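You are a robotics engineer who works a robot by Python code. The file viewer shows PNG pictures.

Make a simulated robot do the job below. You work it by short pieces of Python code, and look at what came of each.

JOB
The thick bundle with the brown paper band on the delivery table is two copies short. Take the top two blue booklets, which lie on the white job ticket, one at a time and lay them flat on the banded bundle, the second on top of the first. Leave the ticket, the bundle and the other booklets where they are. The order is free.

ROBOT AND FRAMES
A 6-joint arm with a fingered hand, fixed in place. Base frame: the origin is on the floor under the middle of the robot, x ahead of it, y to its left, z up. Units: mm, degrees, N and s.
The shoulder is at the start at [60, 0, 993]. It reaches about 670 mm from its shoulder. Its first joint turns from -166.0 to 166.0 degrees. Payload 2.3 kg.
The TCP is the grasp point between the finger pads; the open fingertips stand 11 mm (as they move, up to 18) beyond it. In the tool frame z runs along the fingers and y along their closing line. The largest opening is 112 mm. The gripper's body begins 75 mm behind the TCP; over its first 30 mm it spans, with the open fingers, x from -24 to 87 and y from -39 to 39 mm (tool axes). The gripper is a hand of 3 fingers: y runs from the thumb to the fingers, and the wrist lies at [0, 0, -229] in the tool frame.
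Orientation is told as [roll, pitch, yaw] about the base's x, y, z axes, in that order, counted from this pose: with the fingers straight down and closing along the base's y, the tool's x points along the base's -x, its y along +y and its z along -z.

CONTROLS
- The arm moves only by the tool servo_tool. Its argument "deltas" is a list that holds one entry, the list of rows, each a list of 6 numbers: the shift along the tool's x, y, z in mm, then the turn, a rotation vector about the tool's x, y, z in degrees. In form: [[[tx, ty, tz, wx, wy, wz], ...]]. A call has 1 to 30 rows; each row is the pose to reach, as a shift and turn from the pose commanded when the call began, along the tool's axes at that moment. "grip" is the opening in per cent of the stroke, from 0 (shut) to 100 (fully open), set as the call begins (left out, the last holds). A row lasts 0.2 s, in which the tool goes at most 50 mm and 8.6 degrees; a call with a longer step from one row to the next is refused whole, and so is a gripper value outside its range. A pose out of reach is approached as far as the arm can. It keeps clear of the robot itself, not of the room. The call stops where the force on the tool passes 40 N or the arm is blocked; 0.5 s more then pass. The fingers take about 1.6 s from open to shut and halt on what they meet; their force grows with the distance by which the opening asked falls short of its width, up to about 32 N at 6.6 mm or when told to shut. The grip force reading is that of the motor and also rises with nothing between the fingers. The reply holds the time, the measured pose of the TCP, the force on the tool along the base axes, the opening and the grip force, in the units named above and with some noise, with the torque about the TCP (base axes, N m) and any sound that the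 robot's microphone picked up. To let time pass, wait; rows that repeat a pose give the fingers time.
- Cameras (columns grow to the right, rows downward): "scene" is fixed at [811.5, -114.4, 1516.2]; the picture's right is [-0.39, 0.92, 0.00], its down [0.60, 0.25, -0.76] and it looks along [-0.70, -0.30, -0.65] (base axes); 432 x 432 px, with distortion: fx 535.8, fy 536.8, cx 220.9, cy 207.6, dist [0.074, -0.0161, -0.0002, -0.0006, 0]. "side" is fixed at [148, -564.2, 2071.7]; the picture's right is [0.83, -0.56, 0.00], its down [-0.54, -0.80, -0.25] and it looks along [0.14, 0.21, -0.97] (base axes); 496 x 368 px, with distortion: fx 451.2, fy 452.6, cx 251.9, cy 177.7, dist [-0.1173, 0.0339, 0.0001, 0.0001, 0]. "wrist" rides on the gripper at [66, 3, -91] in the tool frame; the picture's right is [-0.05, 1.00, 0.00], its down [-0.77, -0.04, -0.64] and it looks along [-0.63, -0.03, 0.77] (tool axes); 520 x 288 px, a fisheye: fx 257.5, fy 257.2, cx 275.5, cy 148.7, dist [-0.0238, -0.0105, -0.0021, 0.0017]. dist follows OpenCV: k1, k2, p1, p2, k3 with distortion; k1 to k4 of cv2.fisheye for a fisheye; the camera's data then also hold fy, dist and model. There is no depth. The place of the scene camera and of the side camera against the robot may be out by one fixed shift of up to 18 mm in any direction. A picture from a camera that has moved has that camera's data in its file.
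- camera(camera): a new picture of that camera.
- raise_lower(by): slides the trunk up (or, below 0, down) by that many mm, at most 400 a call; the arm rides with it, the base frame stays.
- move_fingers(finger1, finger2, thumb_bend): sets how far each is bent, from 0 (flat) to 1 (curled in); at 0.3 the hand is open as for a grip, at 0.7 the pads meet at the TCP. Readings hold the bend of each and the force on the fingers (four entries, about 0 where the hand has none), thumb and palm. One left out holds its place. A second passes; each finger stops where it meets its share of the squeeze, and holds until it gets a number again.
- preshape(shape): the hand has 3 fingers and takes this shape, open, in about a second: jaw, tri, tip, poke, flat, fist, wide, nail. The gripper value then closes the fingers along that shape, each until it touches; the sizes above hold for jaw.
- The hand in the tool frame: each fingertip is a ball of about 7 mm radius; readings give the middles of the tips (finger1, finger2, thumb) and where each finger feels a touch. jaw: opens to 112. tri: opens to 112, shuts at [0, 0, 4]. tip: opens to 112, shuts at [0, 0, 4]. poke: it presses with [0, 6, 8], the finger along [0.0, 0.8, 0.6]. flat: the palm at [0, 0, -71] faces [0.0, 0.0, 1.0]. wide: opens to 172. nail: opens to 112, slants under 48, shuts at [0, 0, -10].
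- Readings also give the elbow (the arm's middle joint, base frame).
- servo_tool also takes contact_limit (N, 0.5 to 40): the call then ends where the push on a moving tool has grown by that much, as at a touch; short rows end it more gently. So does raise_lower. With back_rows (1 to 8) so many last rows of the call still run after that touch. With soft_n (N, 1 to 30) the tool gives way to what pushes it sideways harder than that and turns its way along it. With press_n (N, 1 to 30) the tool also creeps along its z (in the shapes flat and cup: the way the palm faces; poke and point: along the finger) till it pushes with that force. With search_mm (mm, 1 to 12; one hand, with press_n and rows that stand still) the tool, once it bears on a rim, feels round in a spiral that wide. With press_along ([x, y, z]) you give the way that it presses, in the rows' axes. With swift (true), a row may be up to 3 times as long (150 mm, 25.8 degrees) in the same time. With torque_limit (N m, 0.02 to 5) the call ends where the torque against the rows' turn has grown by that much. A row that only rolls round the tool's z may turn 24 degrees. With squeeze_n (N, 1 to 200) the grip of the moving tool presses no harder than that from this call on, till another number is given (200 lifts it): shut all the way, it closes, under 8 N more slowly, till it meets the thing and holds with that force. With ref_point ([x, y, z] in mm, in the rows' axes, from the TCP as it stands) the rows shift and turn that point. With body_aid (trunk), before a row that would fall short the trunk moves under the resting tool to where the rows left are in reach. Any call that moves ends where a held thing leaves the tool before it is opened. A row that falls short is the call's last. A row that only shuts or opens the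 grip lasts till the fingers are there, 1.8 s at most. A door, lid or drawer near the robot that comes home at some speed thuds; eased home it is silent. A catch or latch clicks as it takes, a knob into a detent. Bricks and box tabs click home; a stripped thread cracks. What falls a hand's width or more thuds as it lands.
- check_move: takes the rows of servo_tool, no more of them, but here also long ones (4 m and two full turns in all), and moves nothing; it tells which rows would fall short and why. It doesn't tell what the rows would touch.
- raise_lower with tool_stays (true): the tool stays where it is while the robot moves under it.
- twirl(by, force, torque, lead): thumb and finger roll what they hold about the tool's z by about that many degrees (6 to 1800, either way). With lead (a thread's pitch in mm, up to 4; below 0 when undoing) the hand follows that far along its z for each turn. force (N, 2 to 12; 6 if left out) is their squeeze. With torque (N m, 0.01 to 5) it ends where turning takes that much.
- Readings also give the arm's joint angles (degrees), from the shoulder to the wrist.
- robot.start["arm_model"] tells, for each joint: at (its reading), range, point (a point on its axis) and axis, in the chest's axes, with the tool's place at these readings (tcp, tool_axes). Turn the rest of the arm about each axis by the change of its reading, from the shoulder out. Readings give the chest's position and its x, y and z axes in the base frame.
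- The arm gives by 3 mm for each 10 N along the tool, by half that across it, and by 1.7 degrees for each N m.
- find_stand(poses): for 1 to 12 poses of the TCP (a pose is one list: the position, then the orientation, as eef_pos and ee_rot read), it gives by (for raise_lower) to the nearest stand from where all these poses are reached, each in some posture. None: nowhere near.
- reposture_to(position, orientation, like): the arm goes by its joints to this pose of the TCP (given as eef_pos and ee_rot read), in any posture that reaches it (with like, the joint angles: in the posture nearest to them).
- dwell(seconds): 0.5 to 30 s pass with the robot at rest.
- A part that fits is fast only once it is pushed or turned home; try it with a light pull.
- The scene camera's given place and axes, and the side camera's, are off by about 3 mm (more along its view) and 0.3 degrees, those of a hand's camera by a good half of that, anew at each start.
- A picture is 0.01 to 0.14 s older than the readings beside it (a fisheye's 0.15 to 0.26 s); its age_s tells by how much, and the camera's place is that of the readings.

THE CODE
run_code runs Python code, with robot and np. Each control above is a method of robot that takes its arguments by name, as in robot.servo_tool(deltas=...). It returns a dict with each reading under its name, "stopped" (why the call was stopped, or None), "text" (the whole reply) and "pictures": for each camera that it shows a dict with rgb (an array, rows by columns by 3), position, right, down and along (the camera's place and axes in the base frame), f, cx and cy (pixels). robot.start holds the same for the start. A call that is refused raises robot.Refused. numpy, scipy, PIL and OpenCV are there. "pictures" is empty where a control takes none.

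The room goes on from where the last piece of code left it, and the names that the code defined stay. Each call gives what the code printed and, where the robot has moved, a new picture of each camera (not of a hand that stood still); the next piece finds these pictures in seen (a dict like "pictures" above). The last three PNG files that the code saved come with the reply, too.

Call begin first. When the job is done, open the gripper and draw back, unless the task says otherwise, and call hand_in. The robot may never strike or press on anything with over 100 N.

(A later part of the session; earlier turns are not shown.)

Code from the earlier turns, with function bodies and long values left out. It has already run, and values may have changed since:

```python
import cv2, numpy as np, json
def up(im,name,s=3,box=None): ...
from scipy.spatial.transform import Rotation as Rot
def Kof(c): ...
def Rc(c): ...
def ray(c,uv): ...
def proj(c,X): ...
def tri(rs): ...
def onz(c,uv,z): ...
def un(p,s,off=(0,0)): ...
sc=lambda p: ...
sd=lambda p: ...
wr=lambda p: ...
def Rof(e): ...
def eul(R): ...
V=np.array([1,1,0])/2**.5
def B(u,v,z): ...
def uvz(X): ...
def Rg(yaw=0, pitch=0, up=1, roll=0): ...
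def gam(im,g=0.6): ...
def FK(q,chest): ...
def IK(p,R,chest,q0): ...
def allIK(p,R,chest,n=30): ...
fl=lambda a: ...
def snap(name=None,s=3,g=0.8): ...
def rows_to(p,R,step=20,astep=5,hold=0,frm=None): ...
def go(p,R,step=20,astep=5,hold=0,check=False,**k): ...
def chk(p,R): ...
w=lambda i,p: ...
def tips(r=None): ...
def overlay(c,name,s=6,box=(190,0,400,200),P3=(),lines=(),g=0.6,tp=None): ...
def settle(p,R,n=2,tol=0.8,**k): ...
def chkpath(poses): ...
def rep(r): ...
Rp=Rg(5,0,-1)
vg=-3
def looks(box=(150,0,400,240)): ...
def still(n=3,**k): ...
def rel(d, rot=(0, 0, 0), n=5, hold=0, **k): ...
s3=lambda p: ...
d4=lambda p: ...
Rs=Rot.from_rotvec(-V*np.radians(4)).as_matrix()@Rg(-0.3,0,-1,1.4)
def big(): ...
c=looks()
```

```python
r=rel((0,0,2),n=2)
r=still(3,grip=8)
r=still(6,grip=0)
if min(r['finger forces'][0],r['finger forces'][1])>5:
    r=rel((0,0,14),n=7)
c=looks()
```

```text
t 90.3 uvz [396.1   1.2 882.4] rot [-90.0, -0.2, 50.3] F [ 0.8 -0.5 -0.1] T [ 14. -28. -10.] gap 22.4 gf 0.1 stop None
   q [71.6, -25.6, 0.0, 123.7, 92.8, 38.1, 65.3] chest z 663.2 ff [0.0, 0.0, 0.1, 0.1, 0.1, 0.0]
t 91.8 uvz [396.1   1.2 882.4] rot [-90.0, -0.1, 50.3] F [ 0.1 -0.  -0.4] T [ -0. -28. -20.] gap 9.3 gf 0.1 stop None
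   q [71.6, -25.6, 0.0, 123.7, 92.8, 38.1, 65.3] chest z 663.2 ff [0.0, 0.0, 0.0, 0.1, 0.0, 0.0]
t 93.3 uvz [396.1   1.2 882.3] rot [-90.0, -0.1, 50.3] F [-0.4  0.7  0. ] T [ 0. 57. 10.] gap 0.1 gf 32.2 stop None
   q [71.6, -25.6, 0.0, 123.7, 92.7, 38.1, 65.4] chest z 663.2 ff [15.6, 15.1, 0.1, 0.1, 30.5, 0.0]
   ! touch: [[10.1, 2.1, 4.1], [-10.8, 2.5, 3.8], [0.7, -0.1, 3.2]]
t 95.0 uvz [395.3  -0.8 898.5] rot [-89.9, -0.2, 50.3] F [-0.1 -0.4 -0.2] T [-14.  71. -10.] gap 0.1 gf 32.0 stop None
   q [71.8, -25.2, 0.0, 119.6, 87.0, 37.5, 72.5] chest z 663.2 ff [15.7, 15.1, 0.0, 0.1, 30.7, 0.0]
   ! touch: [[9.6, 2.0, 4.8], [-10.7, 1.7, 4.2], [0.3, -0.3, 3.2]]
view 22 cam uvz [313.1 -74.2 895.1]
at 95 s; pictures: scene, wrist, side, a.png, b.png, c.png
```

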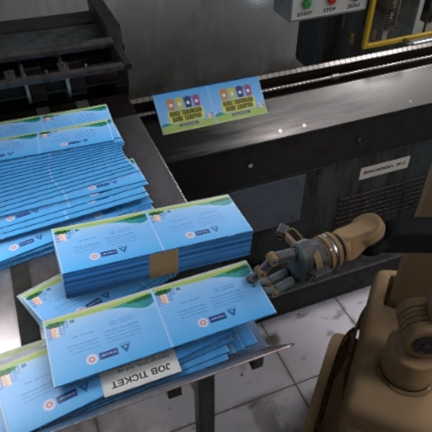

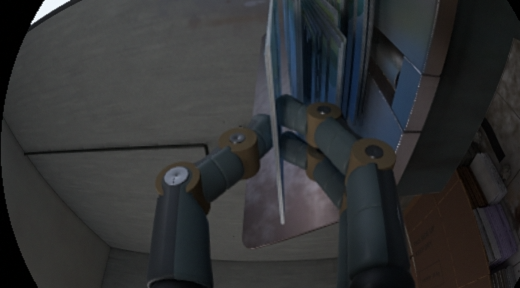

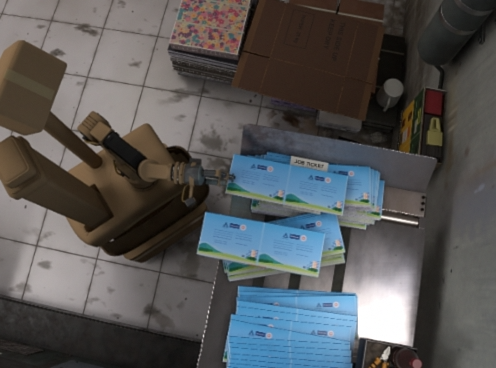

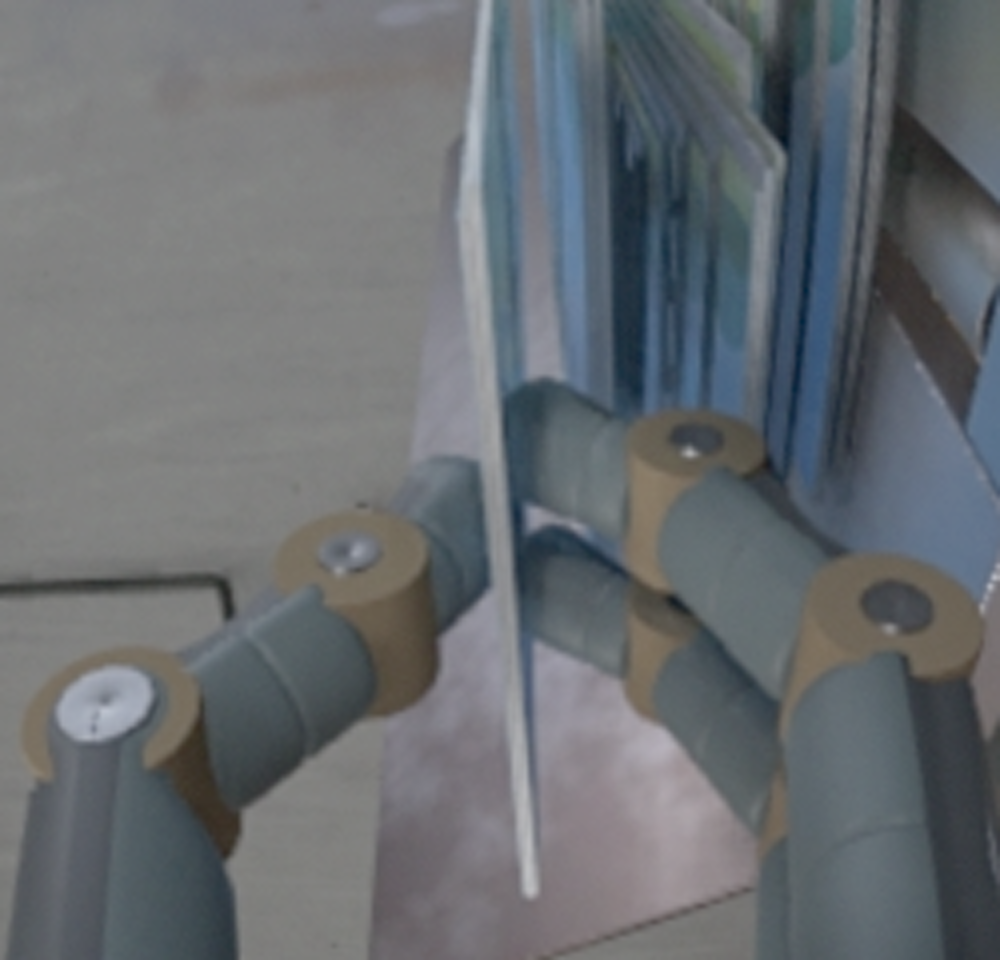

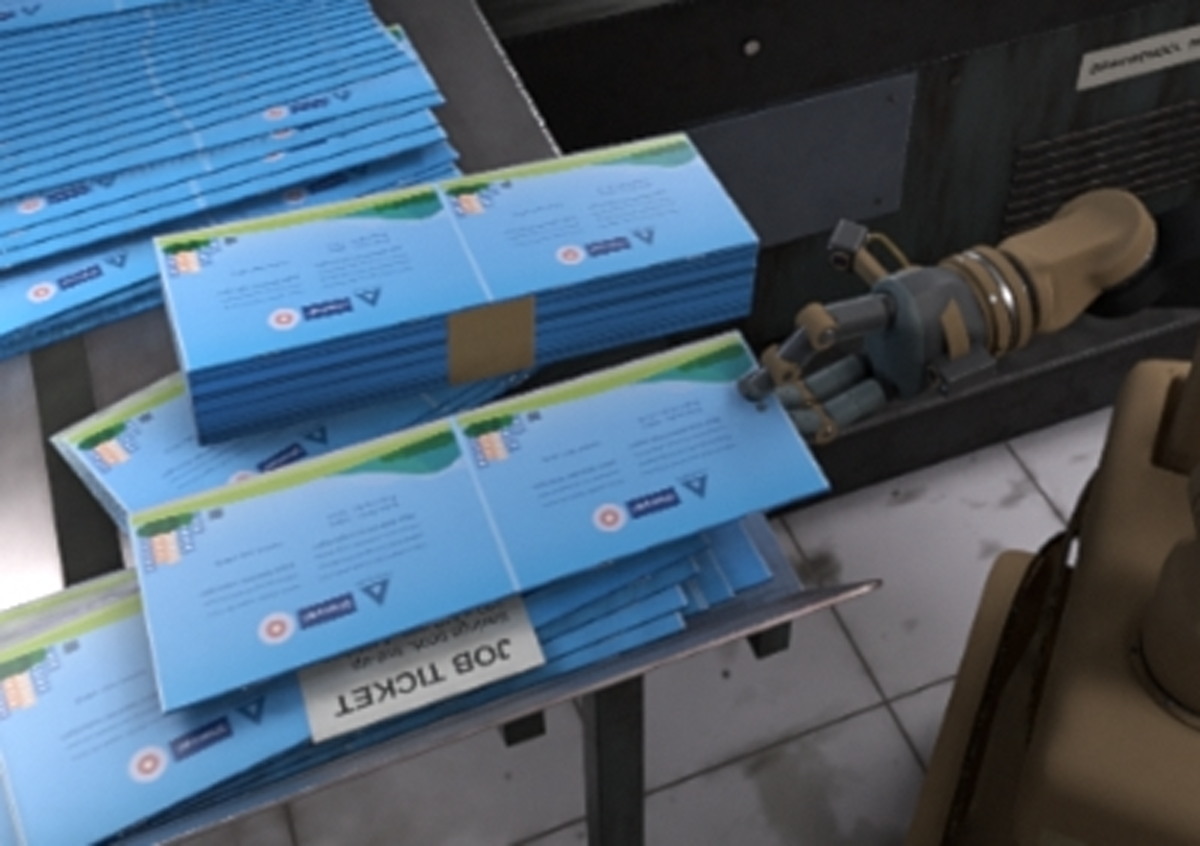

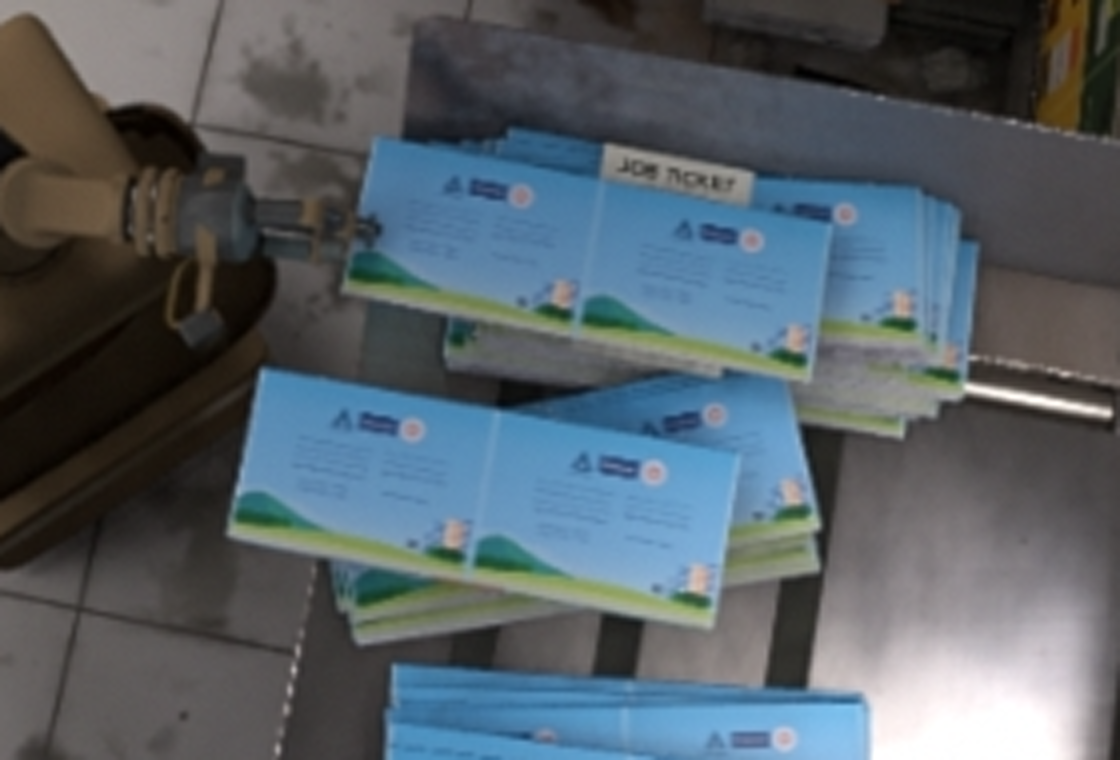

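```python
Rq2=Rot.from_rotvec(-V*np.radians(4.8)).as_matrix()@Rg(4.8,0,-1,2.3)
r=go(B(392,-1,940),Rq2,step=7,astep=1)
r=go(B(330,-170.5,935),Rq2,step=11,check=True)
r=go(B(330,-170.5,909),Rq2,step=4,contact_limit=3)
c=looks()
```

```text
t 96.6 uvz [391.9  -0.6 937.6] rot [-94.6, -1.6, 49.9] F [-0.8  0.5 -0.2] T [-7. 64.  0.] gap 0.1 gf 31.6 stop None
   q [71.2, -25.7, 0.0, 113.7, 86.3, 36.0, 78.6] chest z 663.2 ff [15.9, 15.5, 0.0, 0.0, 30.9, 0.1]
   ! touch: [[9.9, 2.3, 3.9], [-9.2, 1.8, 4.4], [0.3, -0.1, 3.3]]
every row is in reach
fingertips at the last pose, as now bent (base frame): [[110.0, -364.0, 931.0], [123.0, -349.0, 931.0], [115.0, -355.0, 941.0]]
t 100.3 uvz [ 329.9 -169.3  936.7] rot [-94.7, -2.0, 50.1] F [ 0.2  0.1 -0.2] T [-21.  35.  50.] gap 0.1 gf 32.1 stop None
   q [120.0, -0.9, 0.0, 92.3, 66.0, 96.0, 60.6] chest z 663.2 ff [16.0, 15.1, 0.0, 0.0, 30.9, 0.0]
   ! touch: [[9.9, 0.5, 3.5], [-10.2, 2.0, 3.8], [-0.2, -0.7, 2.9]]
t 102.7 uvz [ 330.6 -171.   907.8] rot [-94.7, -2.0, 50.0] F [ 0.   0.  -0.3] T [  0.  28. -10.] gap 0.1 gf 32.0 stop None
   q [120.1, -0.7, 0.0, 99.8, 66.9, 97.0, 52.4] chest z 663.2 ff [15.9, 15.1, 0.0, 0.1, 30.8, 0.0]
   ! touch: [[9.8, 0.3, 3.8], [-9.7, 1.5, 3.9], [-0.2, -1.6, 2.8]]
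view 23 cam uvz [ 246.9 -244.2  895.7]
at 103 s; pictures: scene, wrist, side, a.png, b.png, c.png
```

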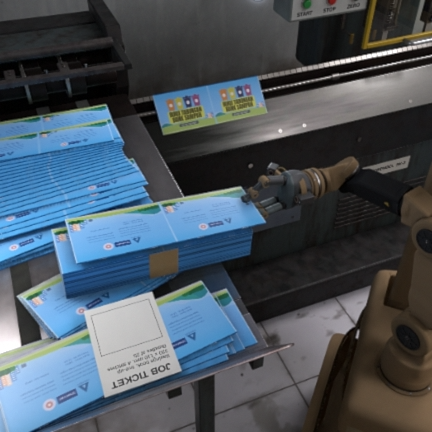

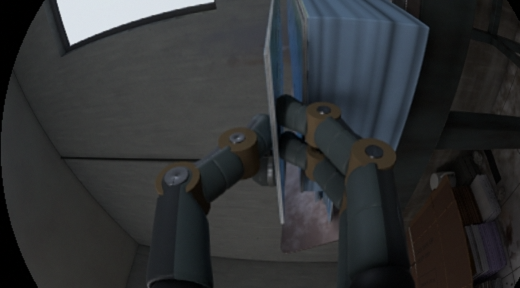

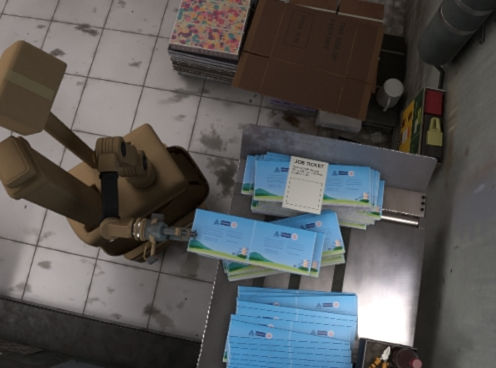

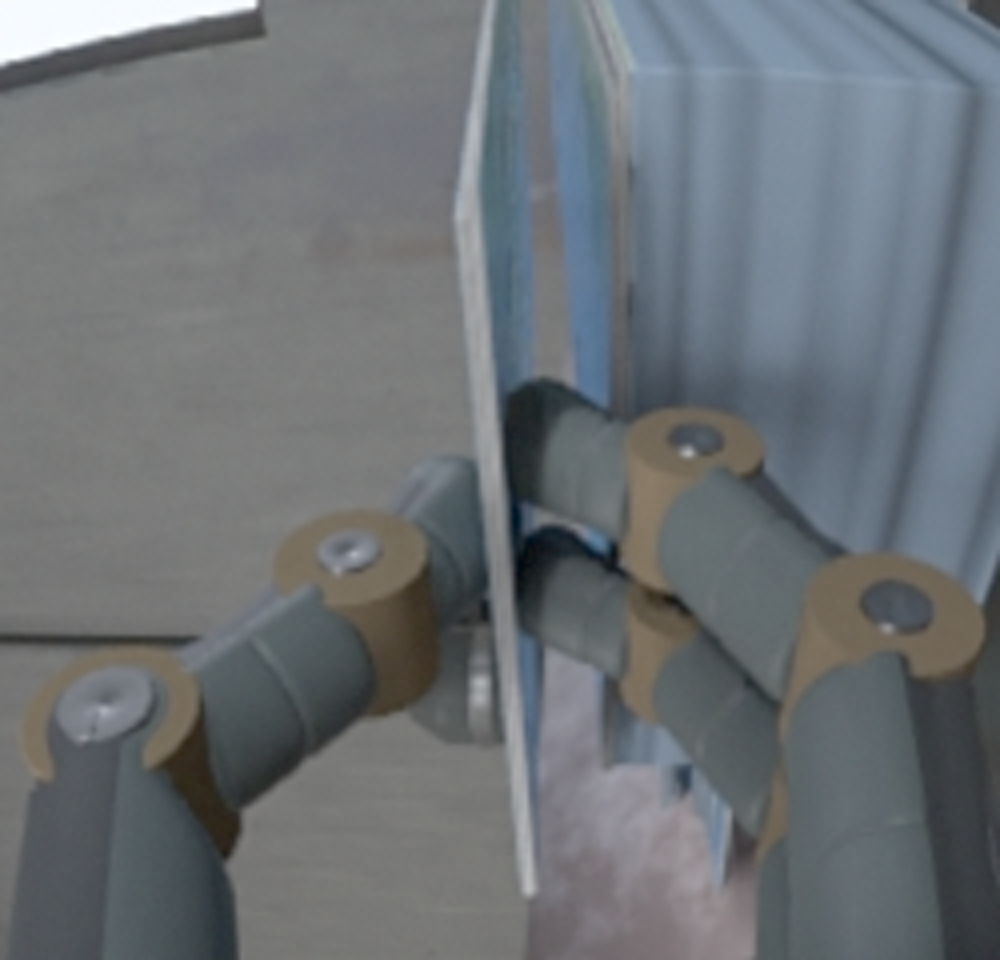

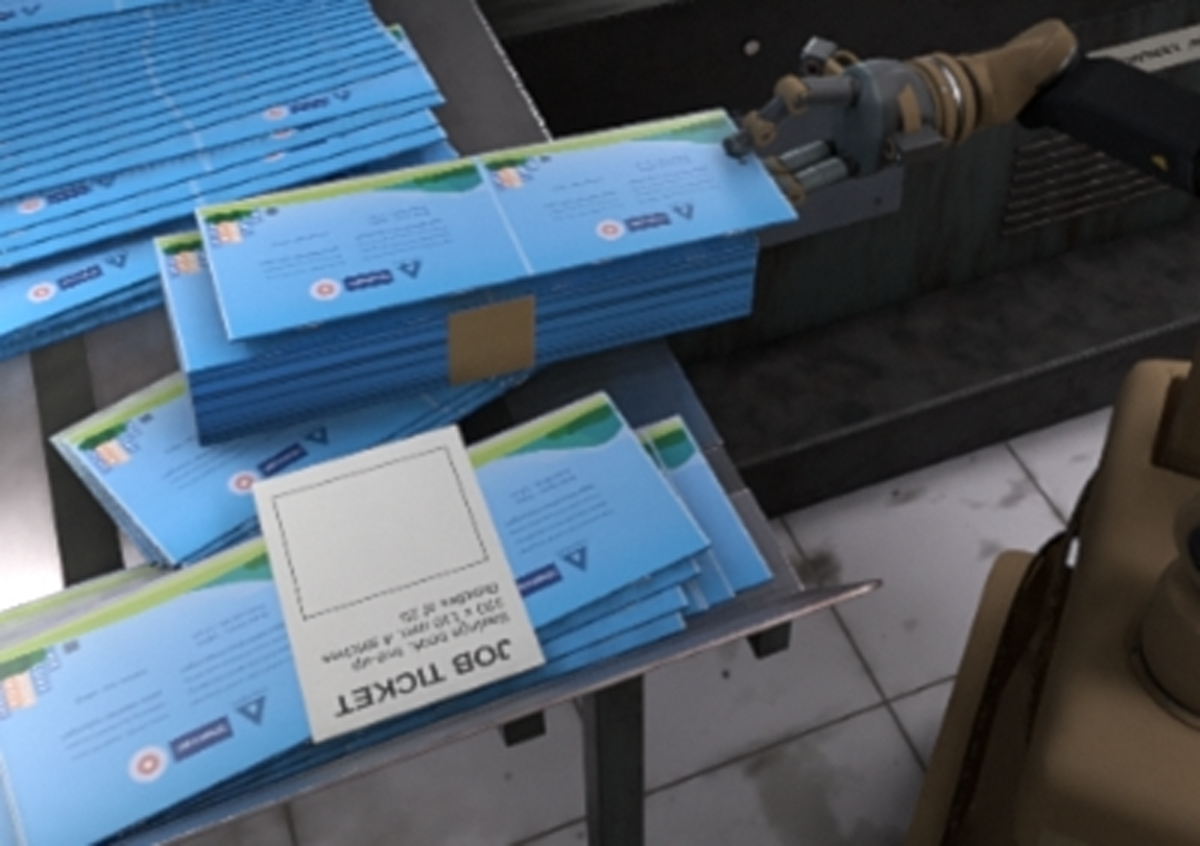

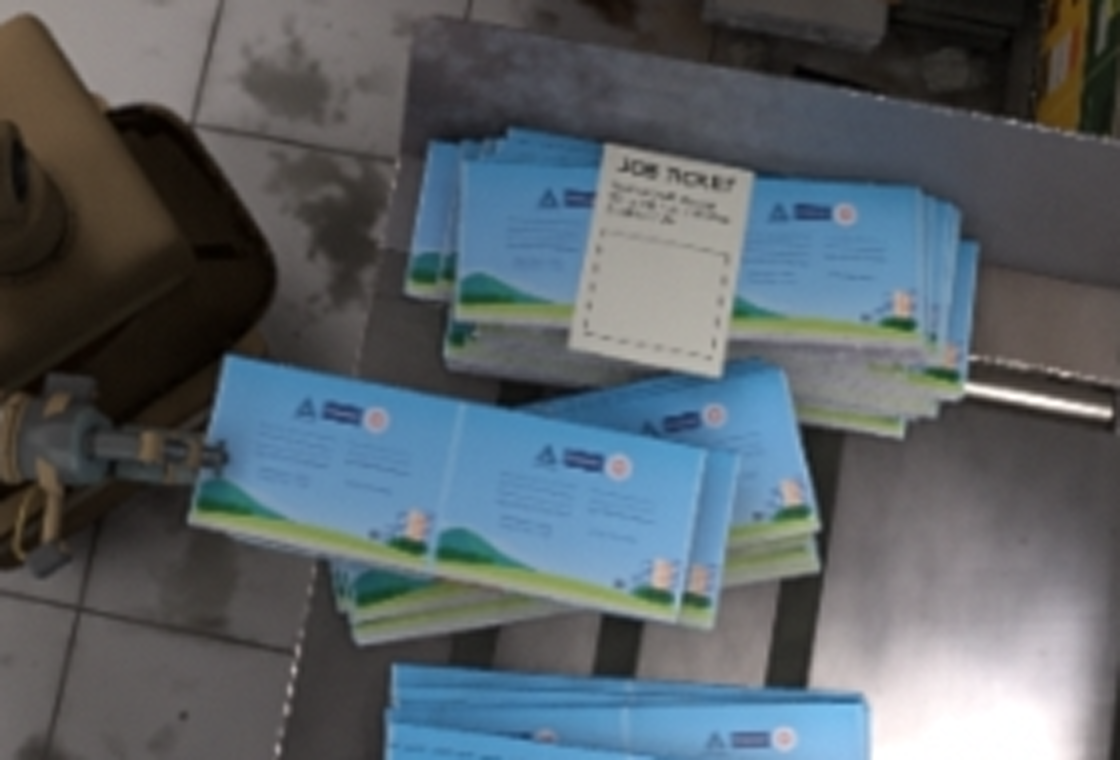

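```python
for k,(a,b) in {'A':((195,208),(676,620)),'B':((724,109),(188,522)),'C':((797,217),(226,353)),'D':((230,340),(706,449)),'1A':((153,238),(714,629)),'1D':((186,372),(741,455))}.items():
    X,e=tri([s3(a),d4(b)]); print(k,uvz(X),e)
```

```text
A [ 639.4 -223.5  923.5] [4.6, 4.6]
B [ 321.5 -220.9  902.2] [4.0, 4.0]
C [ 323.7 -109.4  906.3] [5.4, 5.4]
D [ 640.4 -114.   925.1] [4.3, 4.3]
1A [ 665.1 -223.7  909.7] [4.1, 4.1]
1D [ 664.6 -111.8  913.8] [4.2, 4.2]
at 103 s; pictures: none, as the robot has not moved
```

```python
r=rel((0.5,-0.5,-9),(0,0,0.3),n=6,contact_limit=2.5)
c=looks()
```

```text
t 104.4 uvz [ 329.9 -170.2  900.5] rot [-94.9, -2.0, 50.0] F [ 0.3 -1.4 -0.2] T [ -0.  71. -30.] gap 0.1 gf 31.7 stop None
   q [120.1, -0.5, 0.0, 101.8, 67.1, 97.4, 50.1] chest z 663.2 ff [15.9, 15.2, 0.1, 0.1, 30.8, 0.0]
   ! touch: [[9.7, 0.2, 3.8], [-9.9, 2.5, 4.1], [0.4, -1.0, 3.5]]
view 24 cam uvz [ 248.2 -244.5  887. ]
at 104 s; pictures: scene, wrist, side, a.png, b.png, c.png
```

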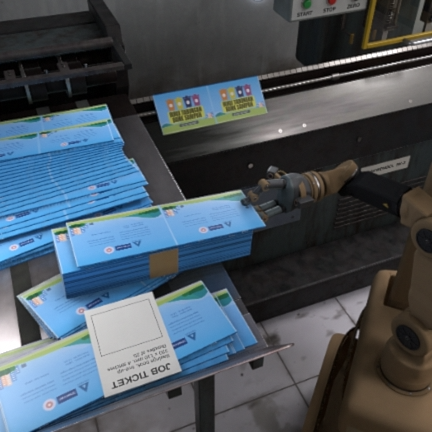

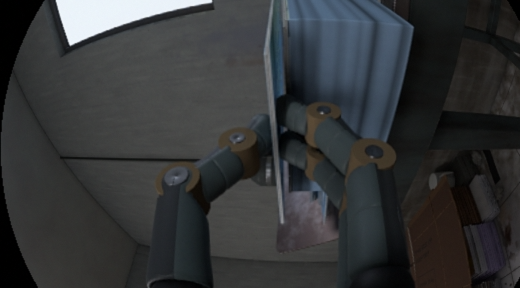

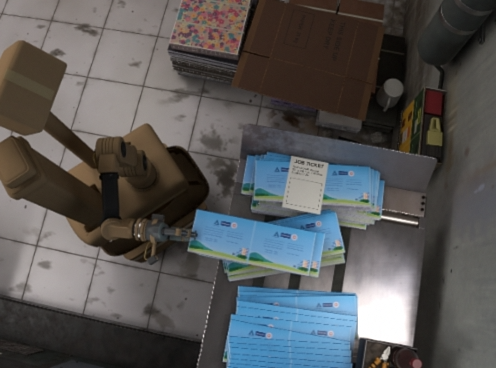

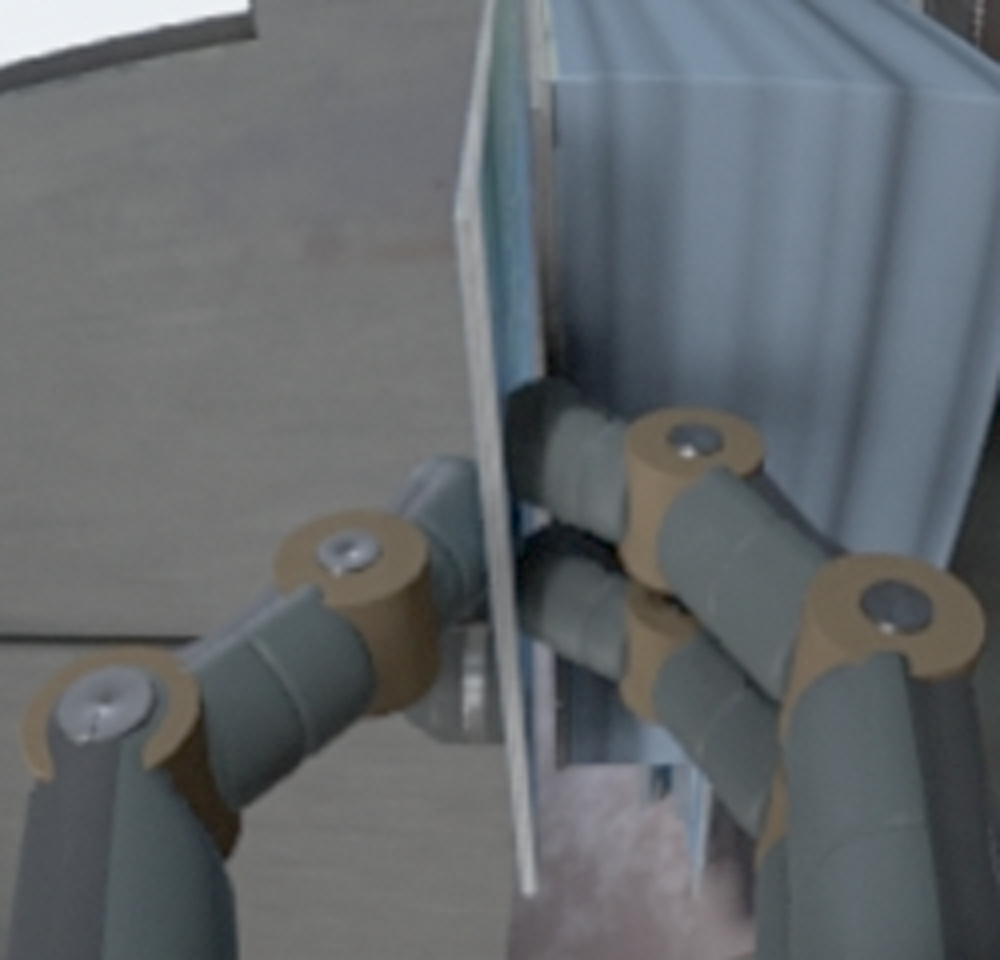

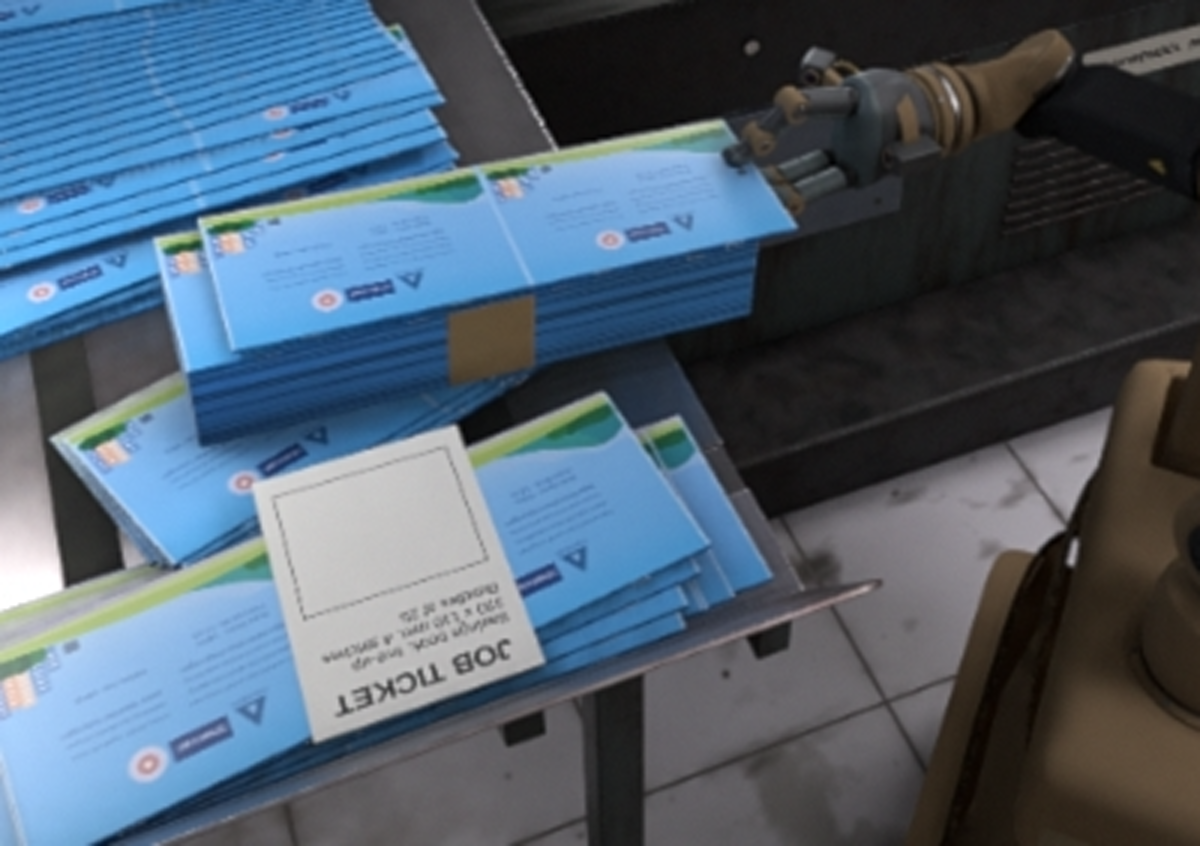

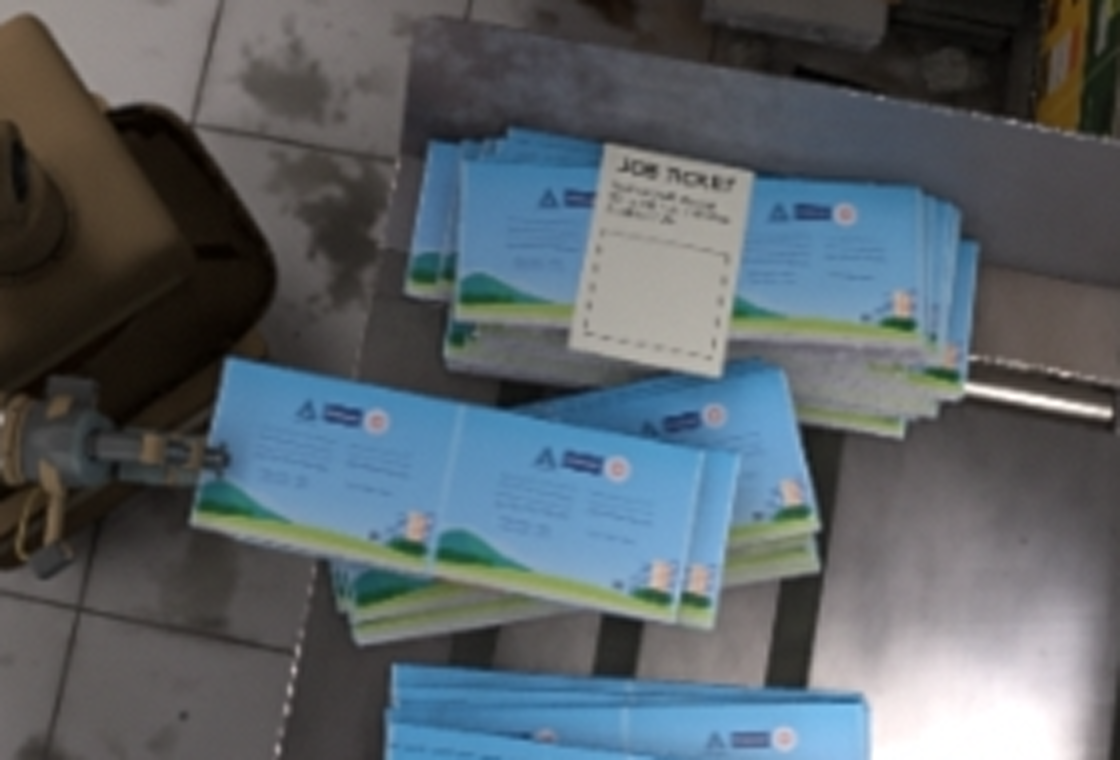

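```python
r=rel((0,-0.5,-3.5),(0,0.2,0.3),n=4,contact_limit=2.5)
r=still(3,grip=10)
r=still(2,grip=20)
r=rel((-30,-2,-2),n=5,contact_limit=3)
c=snap(); overlay(c,'d.png',s=4,box=(150,0,400,240))
r=go(B(303,-158,913),Rs,step=5,astep=2)
c=snap(); overlay(c,'a.png',s=5,box=(150,0,400,240)); big()
```

```text
t 105.6 uvz [ 331.2 -172.   895.4] rot [-94.8, -2.1, 50.6] F [ 0.4  0.4 -0.8] T [  0.  28. -20.] gap 0.1 gf 32.5 stop None
   q [120.0, 0.2, 0.0, 102.1, 66.8, 98.1, 49.0] chest z 663.2 ff [15.5, 14.9, 0.1, 0.0, 30.3, 0.0]
   ! touch: [[9.9, 0.5, 4.0], [-9.4, 2.2, 3.0], [-0.3, -1.4, 3.1]]
t 107.2 uvz [ 331.3 -172.   895.4] rot [-94.8, -2.1, 50.6] F [ 0.4 -0.8  0.2] T [ 35.  -7. -30.] gap 10.3 gf 0.0 stop None
   q [120.0, 0.2, 0.0, 102.1, 66.9, 98.1, 48.9] chest z 663.2 ff [0.0, 0.1, 0.1, 0.0, 0.0, 0.1]
t 108.2 uvz [ 331.3 -172.   895.4] rot [-94.8, -2.1, 50.6] F [-0.   0.6  0.5] T [ 7.  7. 50.] gap 21.9 gf 0.0 stop None
   q [120.0, 0.2, 0.0, 102.1, 66.9, 98.1, 48.9] chest z 663.2 ff [0.0, 0.0, 0.0, 0.0, 0.0, 0.0]
t 109.8 uvz [ 300.7 -175.4  894.3] rot [-94.9, -2.0, 50.4] F [ 0.2  0.2 -0.2] T [35. 21. 10.] gap 21.9 gf 0.0 stop None
   q [127.2, -0.8, 0.0, 103.7, 60.9, 107.7, 44.5] chest z 663.2 ff [0.1, 0.0, 0.0, 0.1, 0.0, 0.0]
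view 25 cam uvz [ 218.4 -247.3  880.8]
t 111.3 uvz [ 303.2 -157.   913.4] rot [-93.9, -1.4, 45.0] F [ 0.7 -1.   0.9] T [-14.  14. -10.] gap 22.2 gf 0.1 stop None
   q [125.4, -10.5, 0.0, 107.7, 65.6, 96.9, 54.1] chest z 663.2 ff [0.1, 0.1, 0.0, 0.0, 0.1, 0.0]
view 26 cam uvz [ 212.5 -221.4  902.4]
at 111 s; pictures: scene, wrist, side, a.png, b.png, c.png
```

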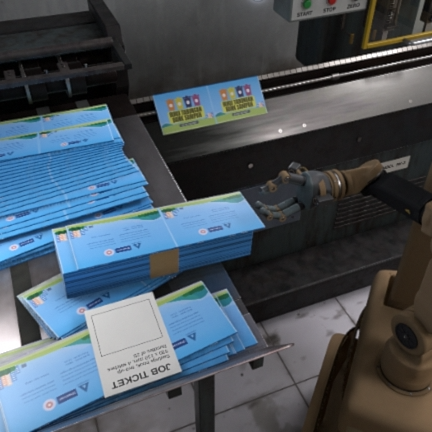

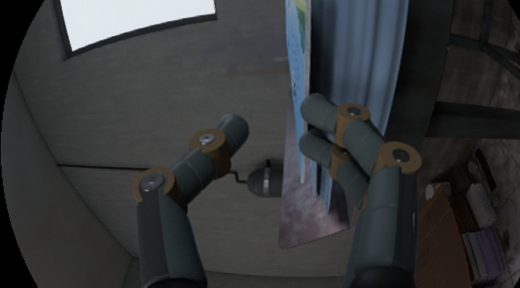

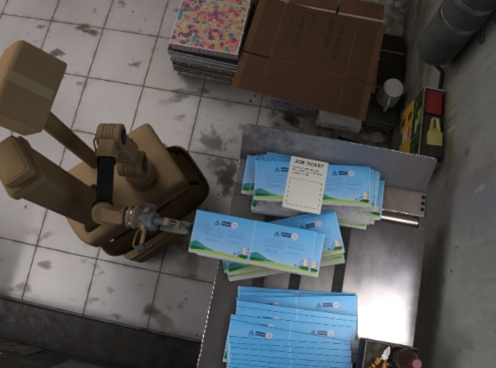

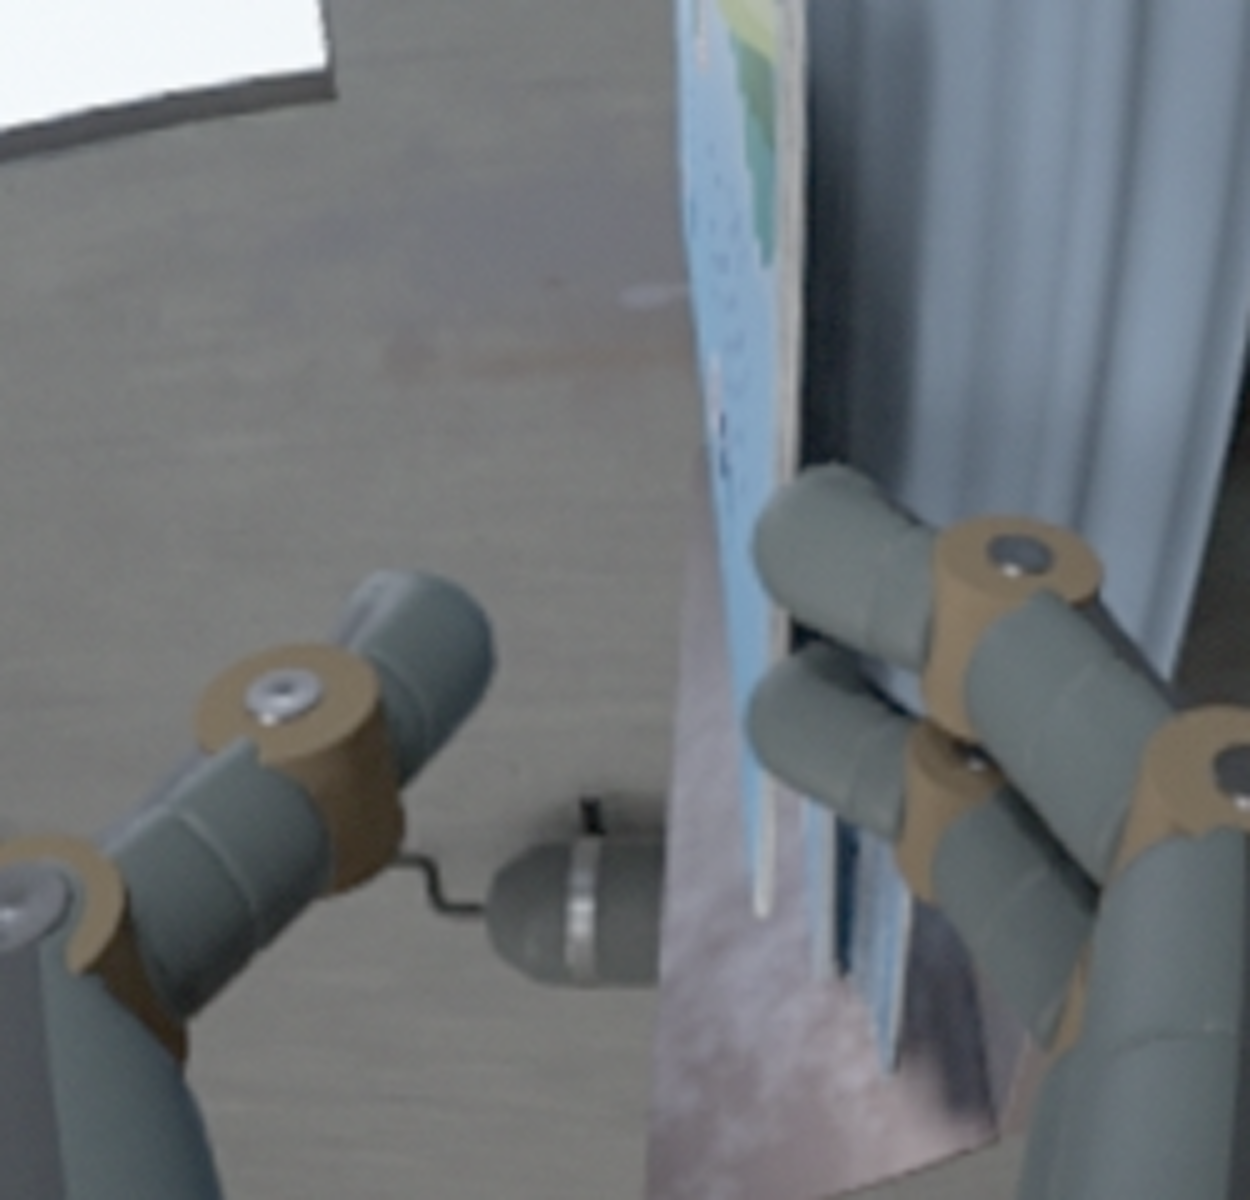

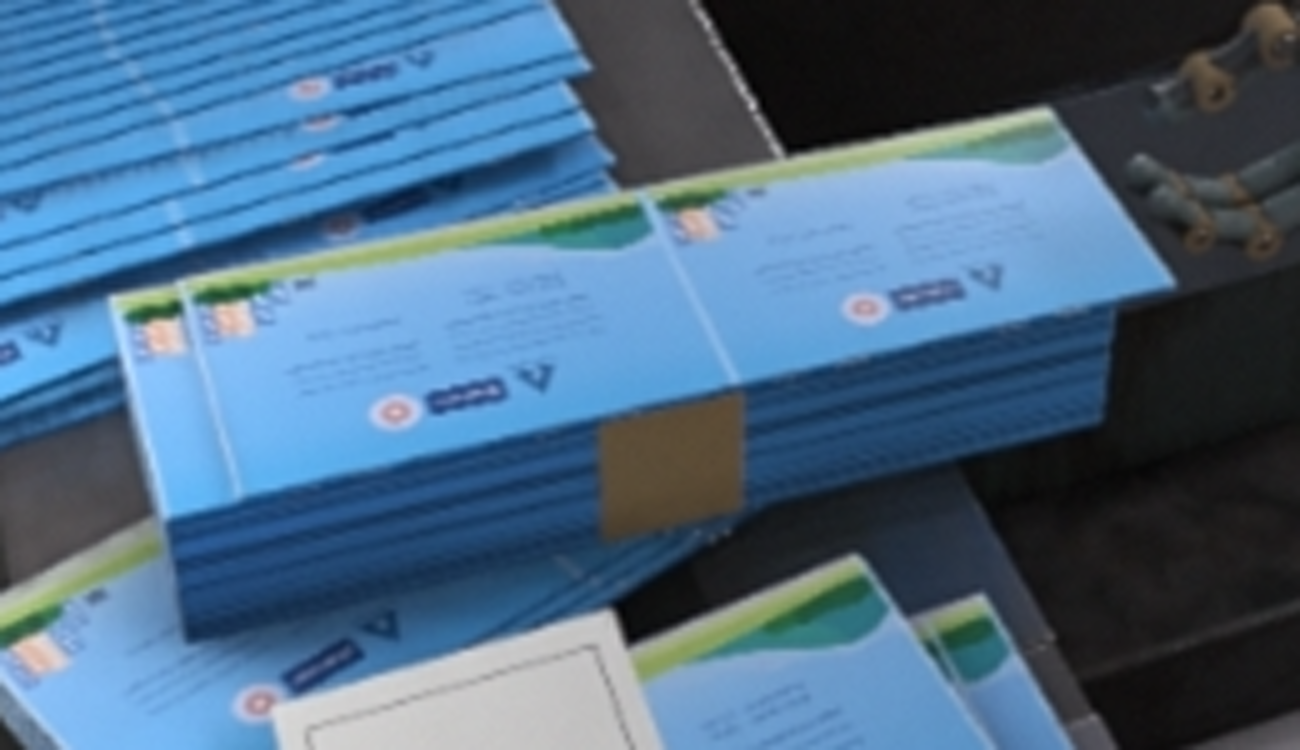

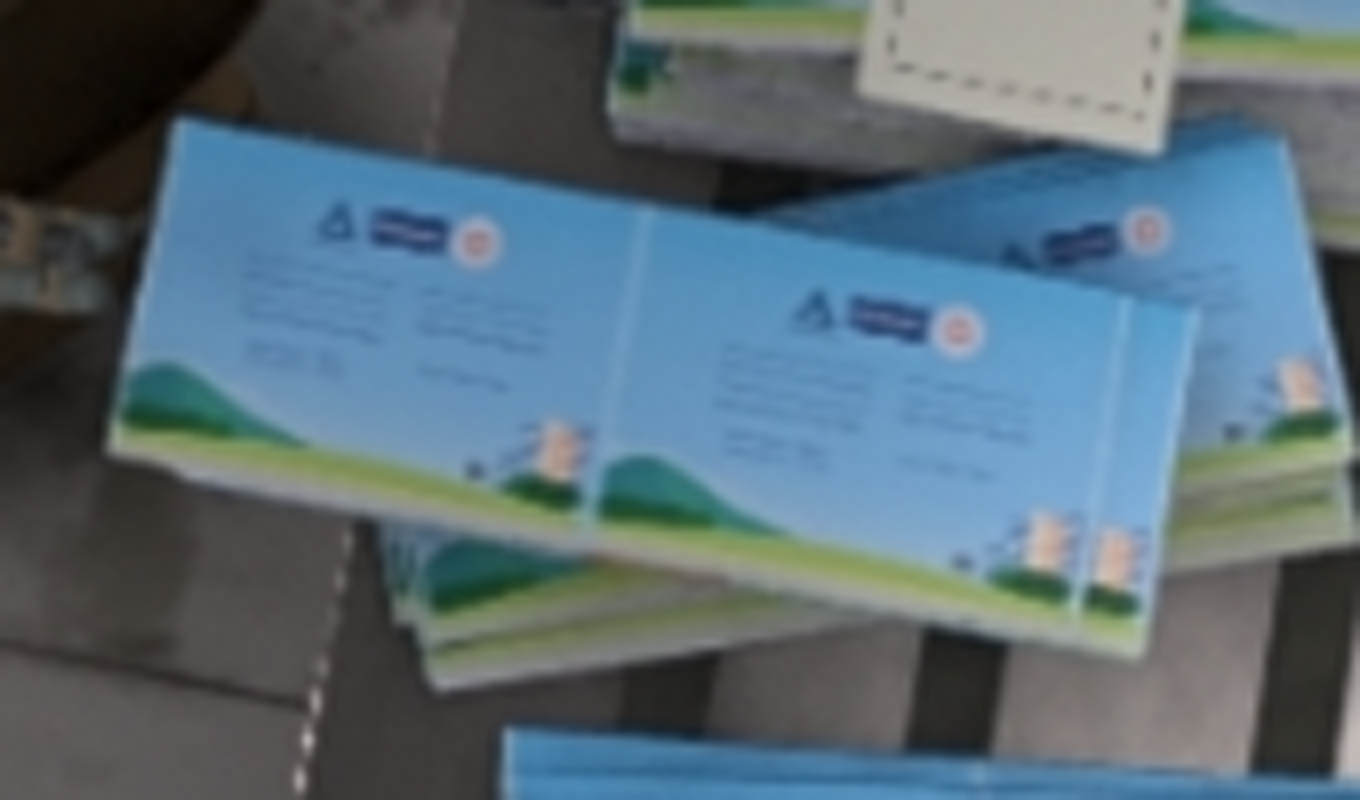

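```python
r=go(B(308,-158,915),Rs,step=3)
r=go(B(331.5,-158.3,916.3),Rs,step=2.2,contact_limit=2.5)
c=snap(); overlay(c,'a.png',s=5,box=(150,0,400,240)); big()
```

```text
t 112.0 uvz [ 307.9 -158.   914.4] rot [-93.8, -1.3, 45.0] F [-0.5 -0.2  0.3] T [35. 35. 30.] gap 22.2 gf 0.1 stop None
   q [124.1, -10.0, 0.0, 106.7, 66.3, 95.3, 55.0] chest z 663.2 ff [0.0, 0.0, 0.0, 0.1, 0.0, 0.1]
t 114.7 uvz [ 330.4 -159.   917. ] rot [-93.9, -1.4, 44.6] F [0.7 0.8 0.3] T [ 14. -14.   0.] gap 22.2 gf 0.1 stop None
   q [117.8, -8.9, 0.0, 105.1, 70.8, 86.4, 58.5] chest z 663.2 ff [0.0, 0.1, 0.1, 0.1, 0.0, 0.0]
view 27 cam uvz [ 241.8 -222.8  907.5]
at 115 s; pictures: scene, wrist, side, a.png, b.png, c.png
```

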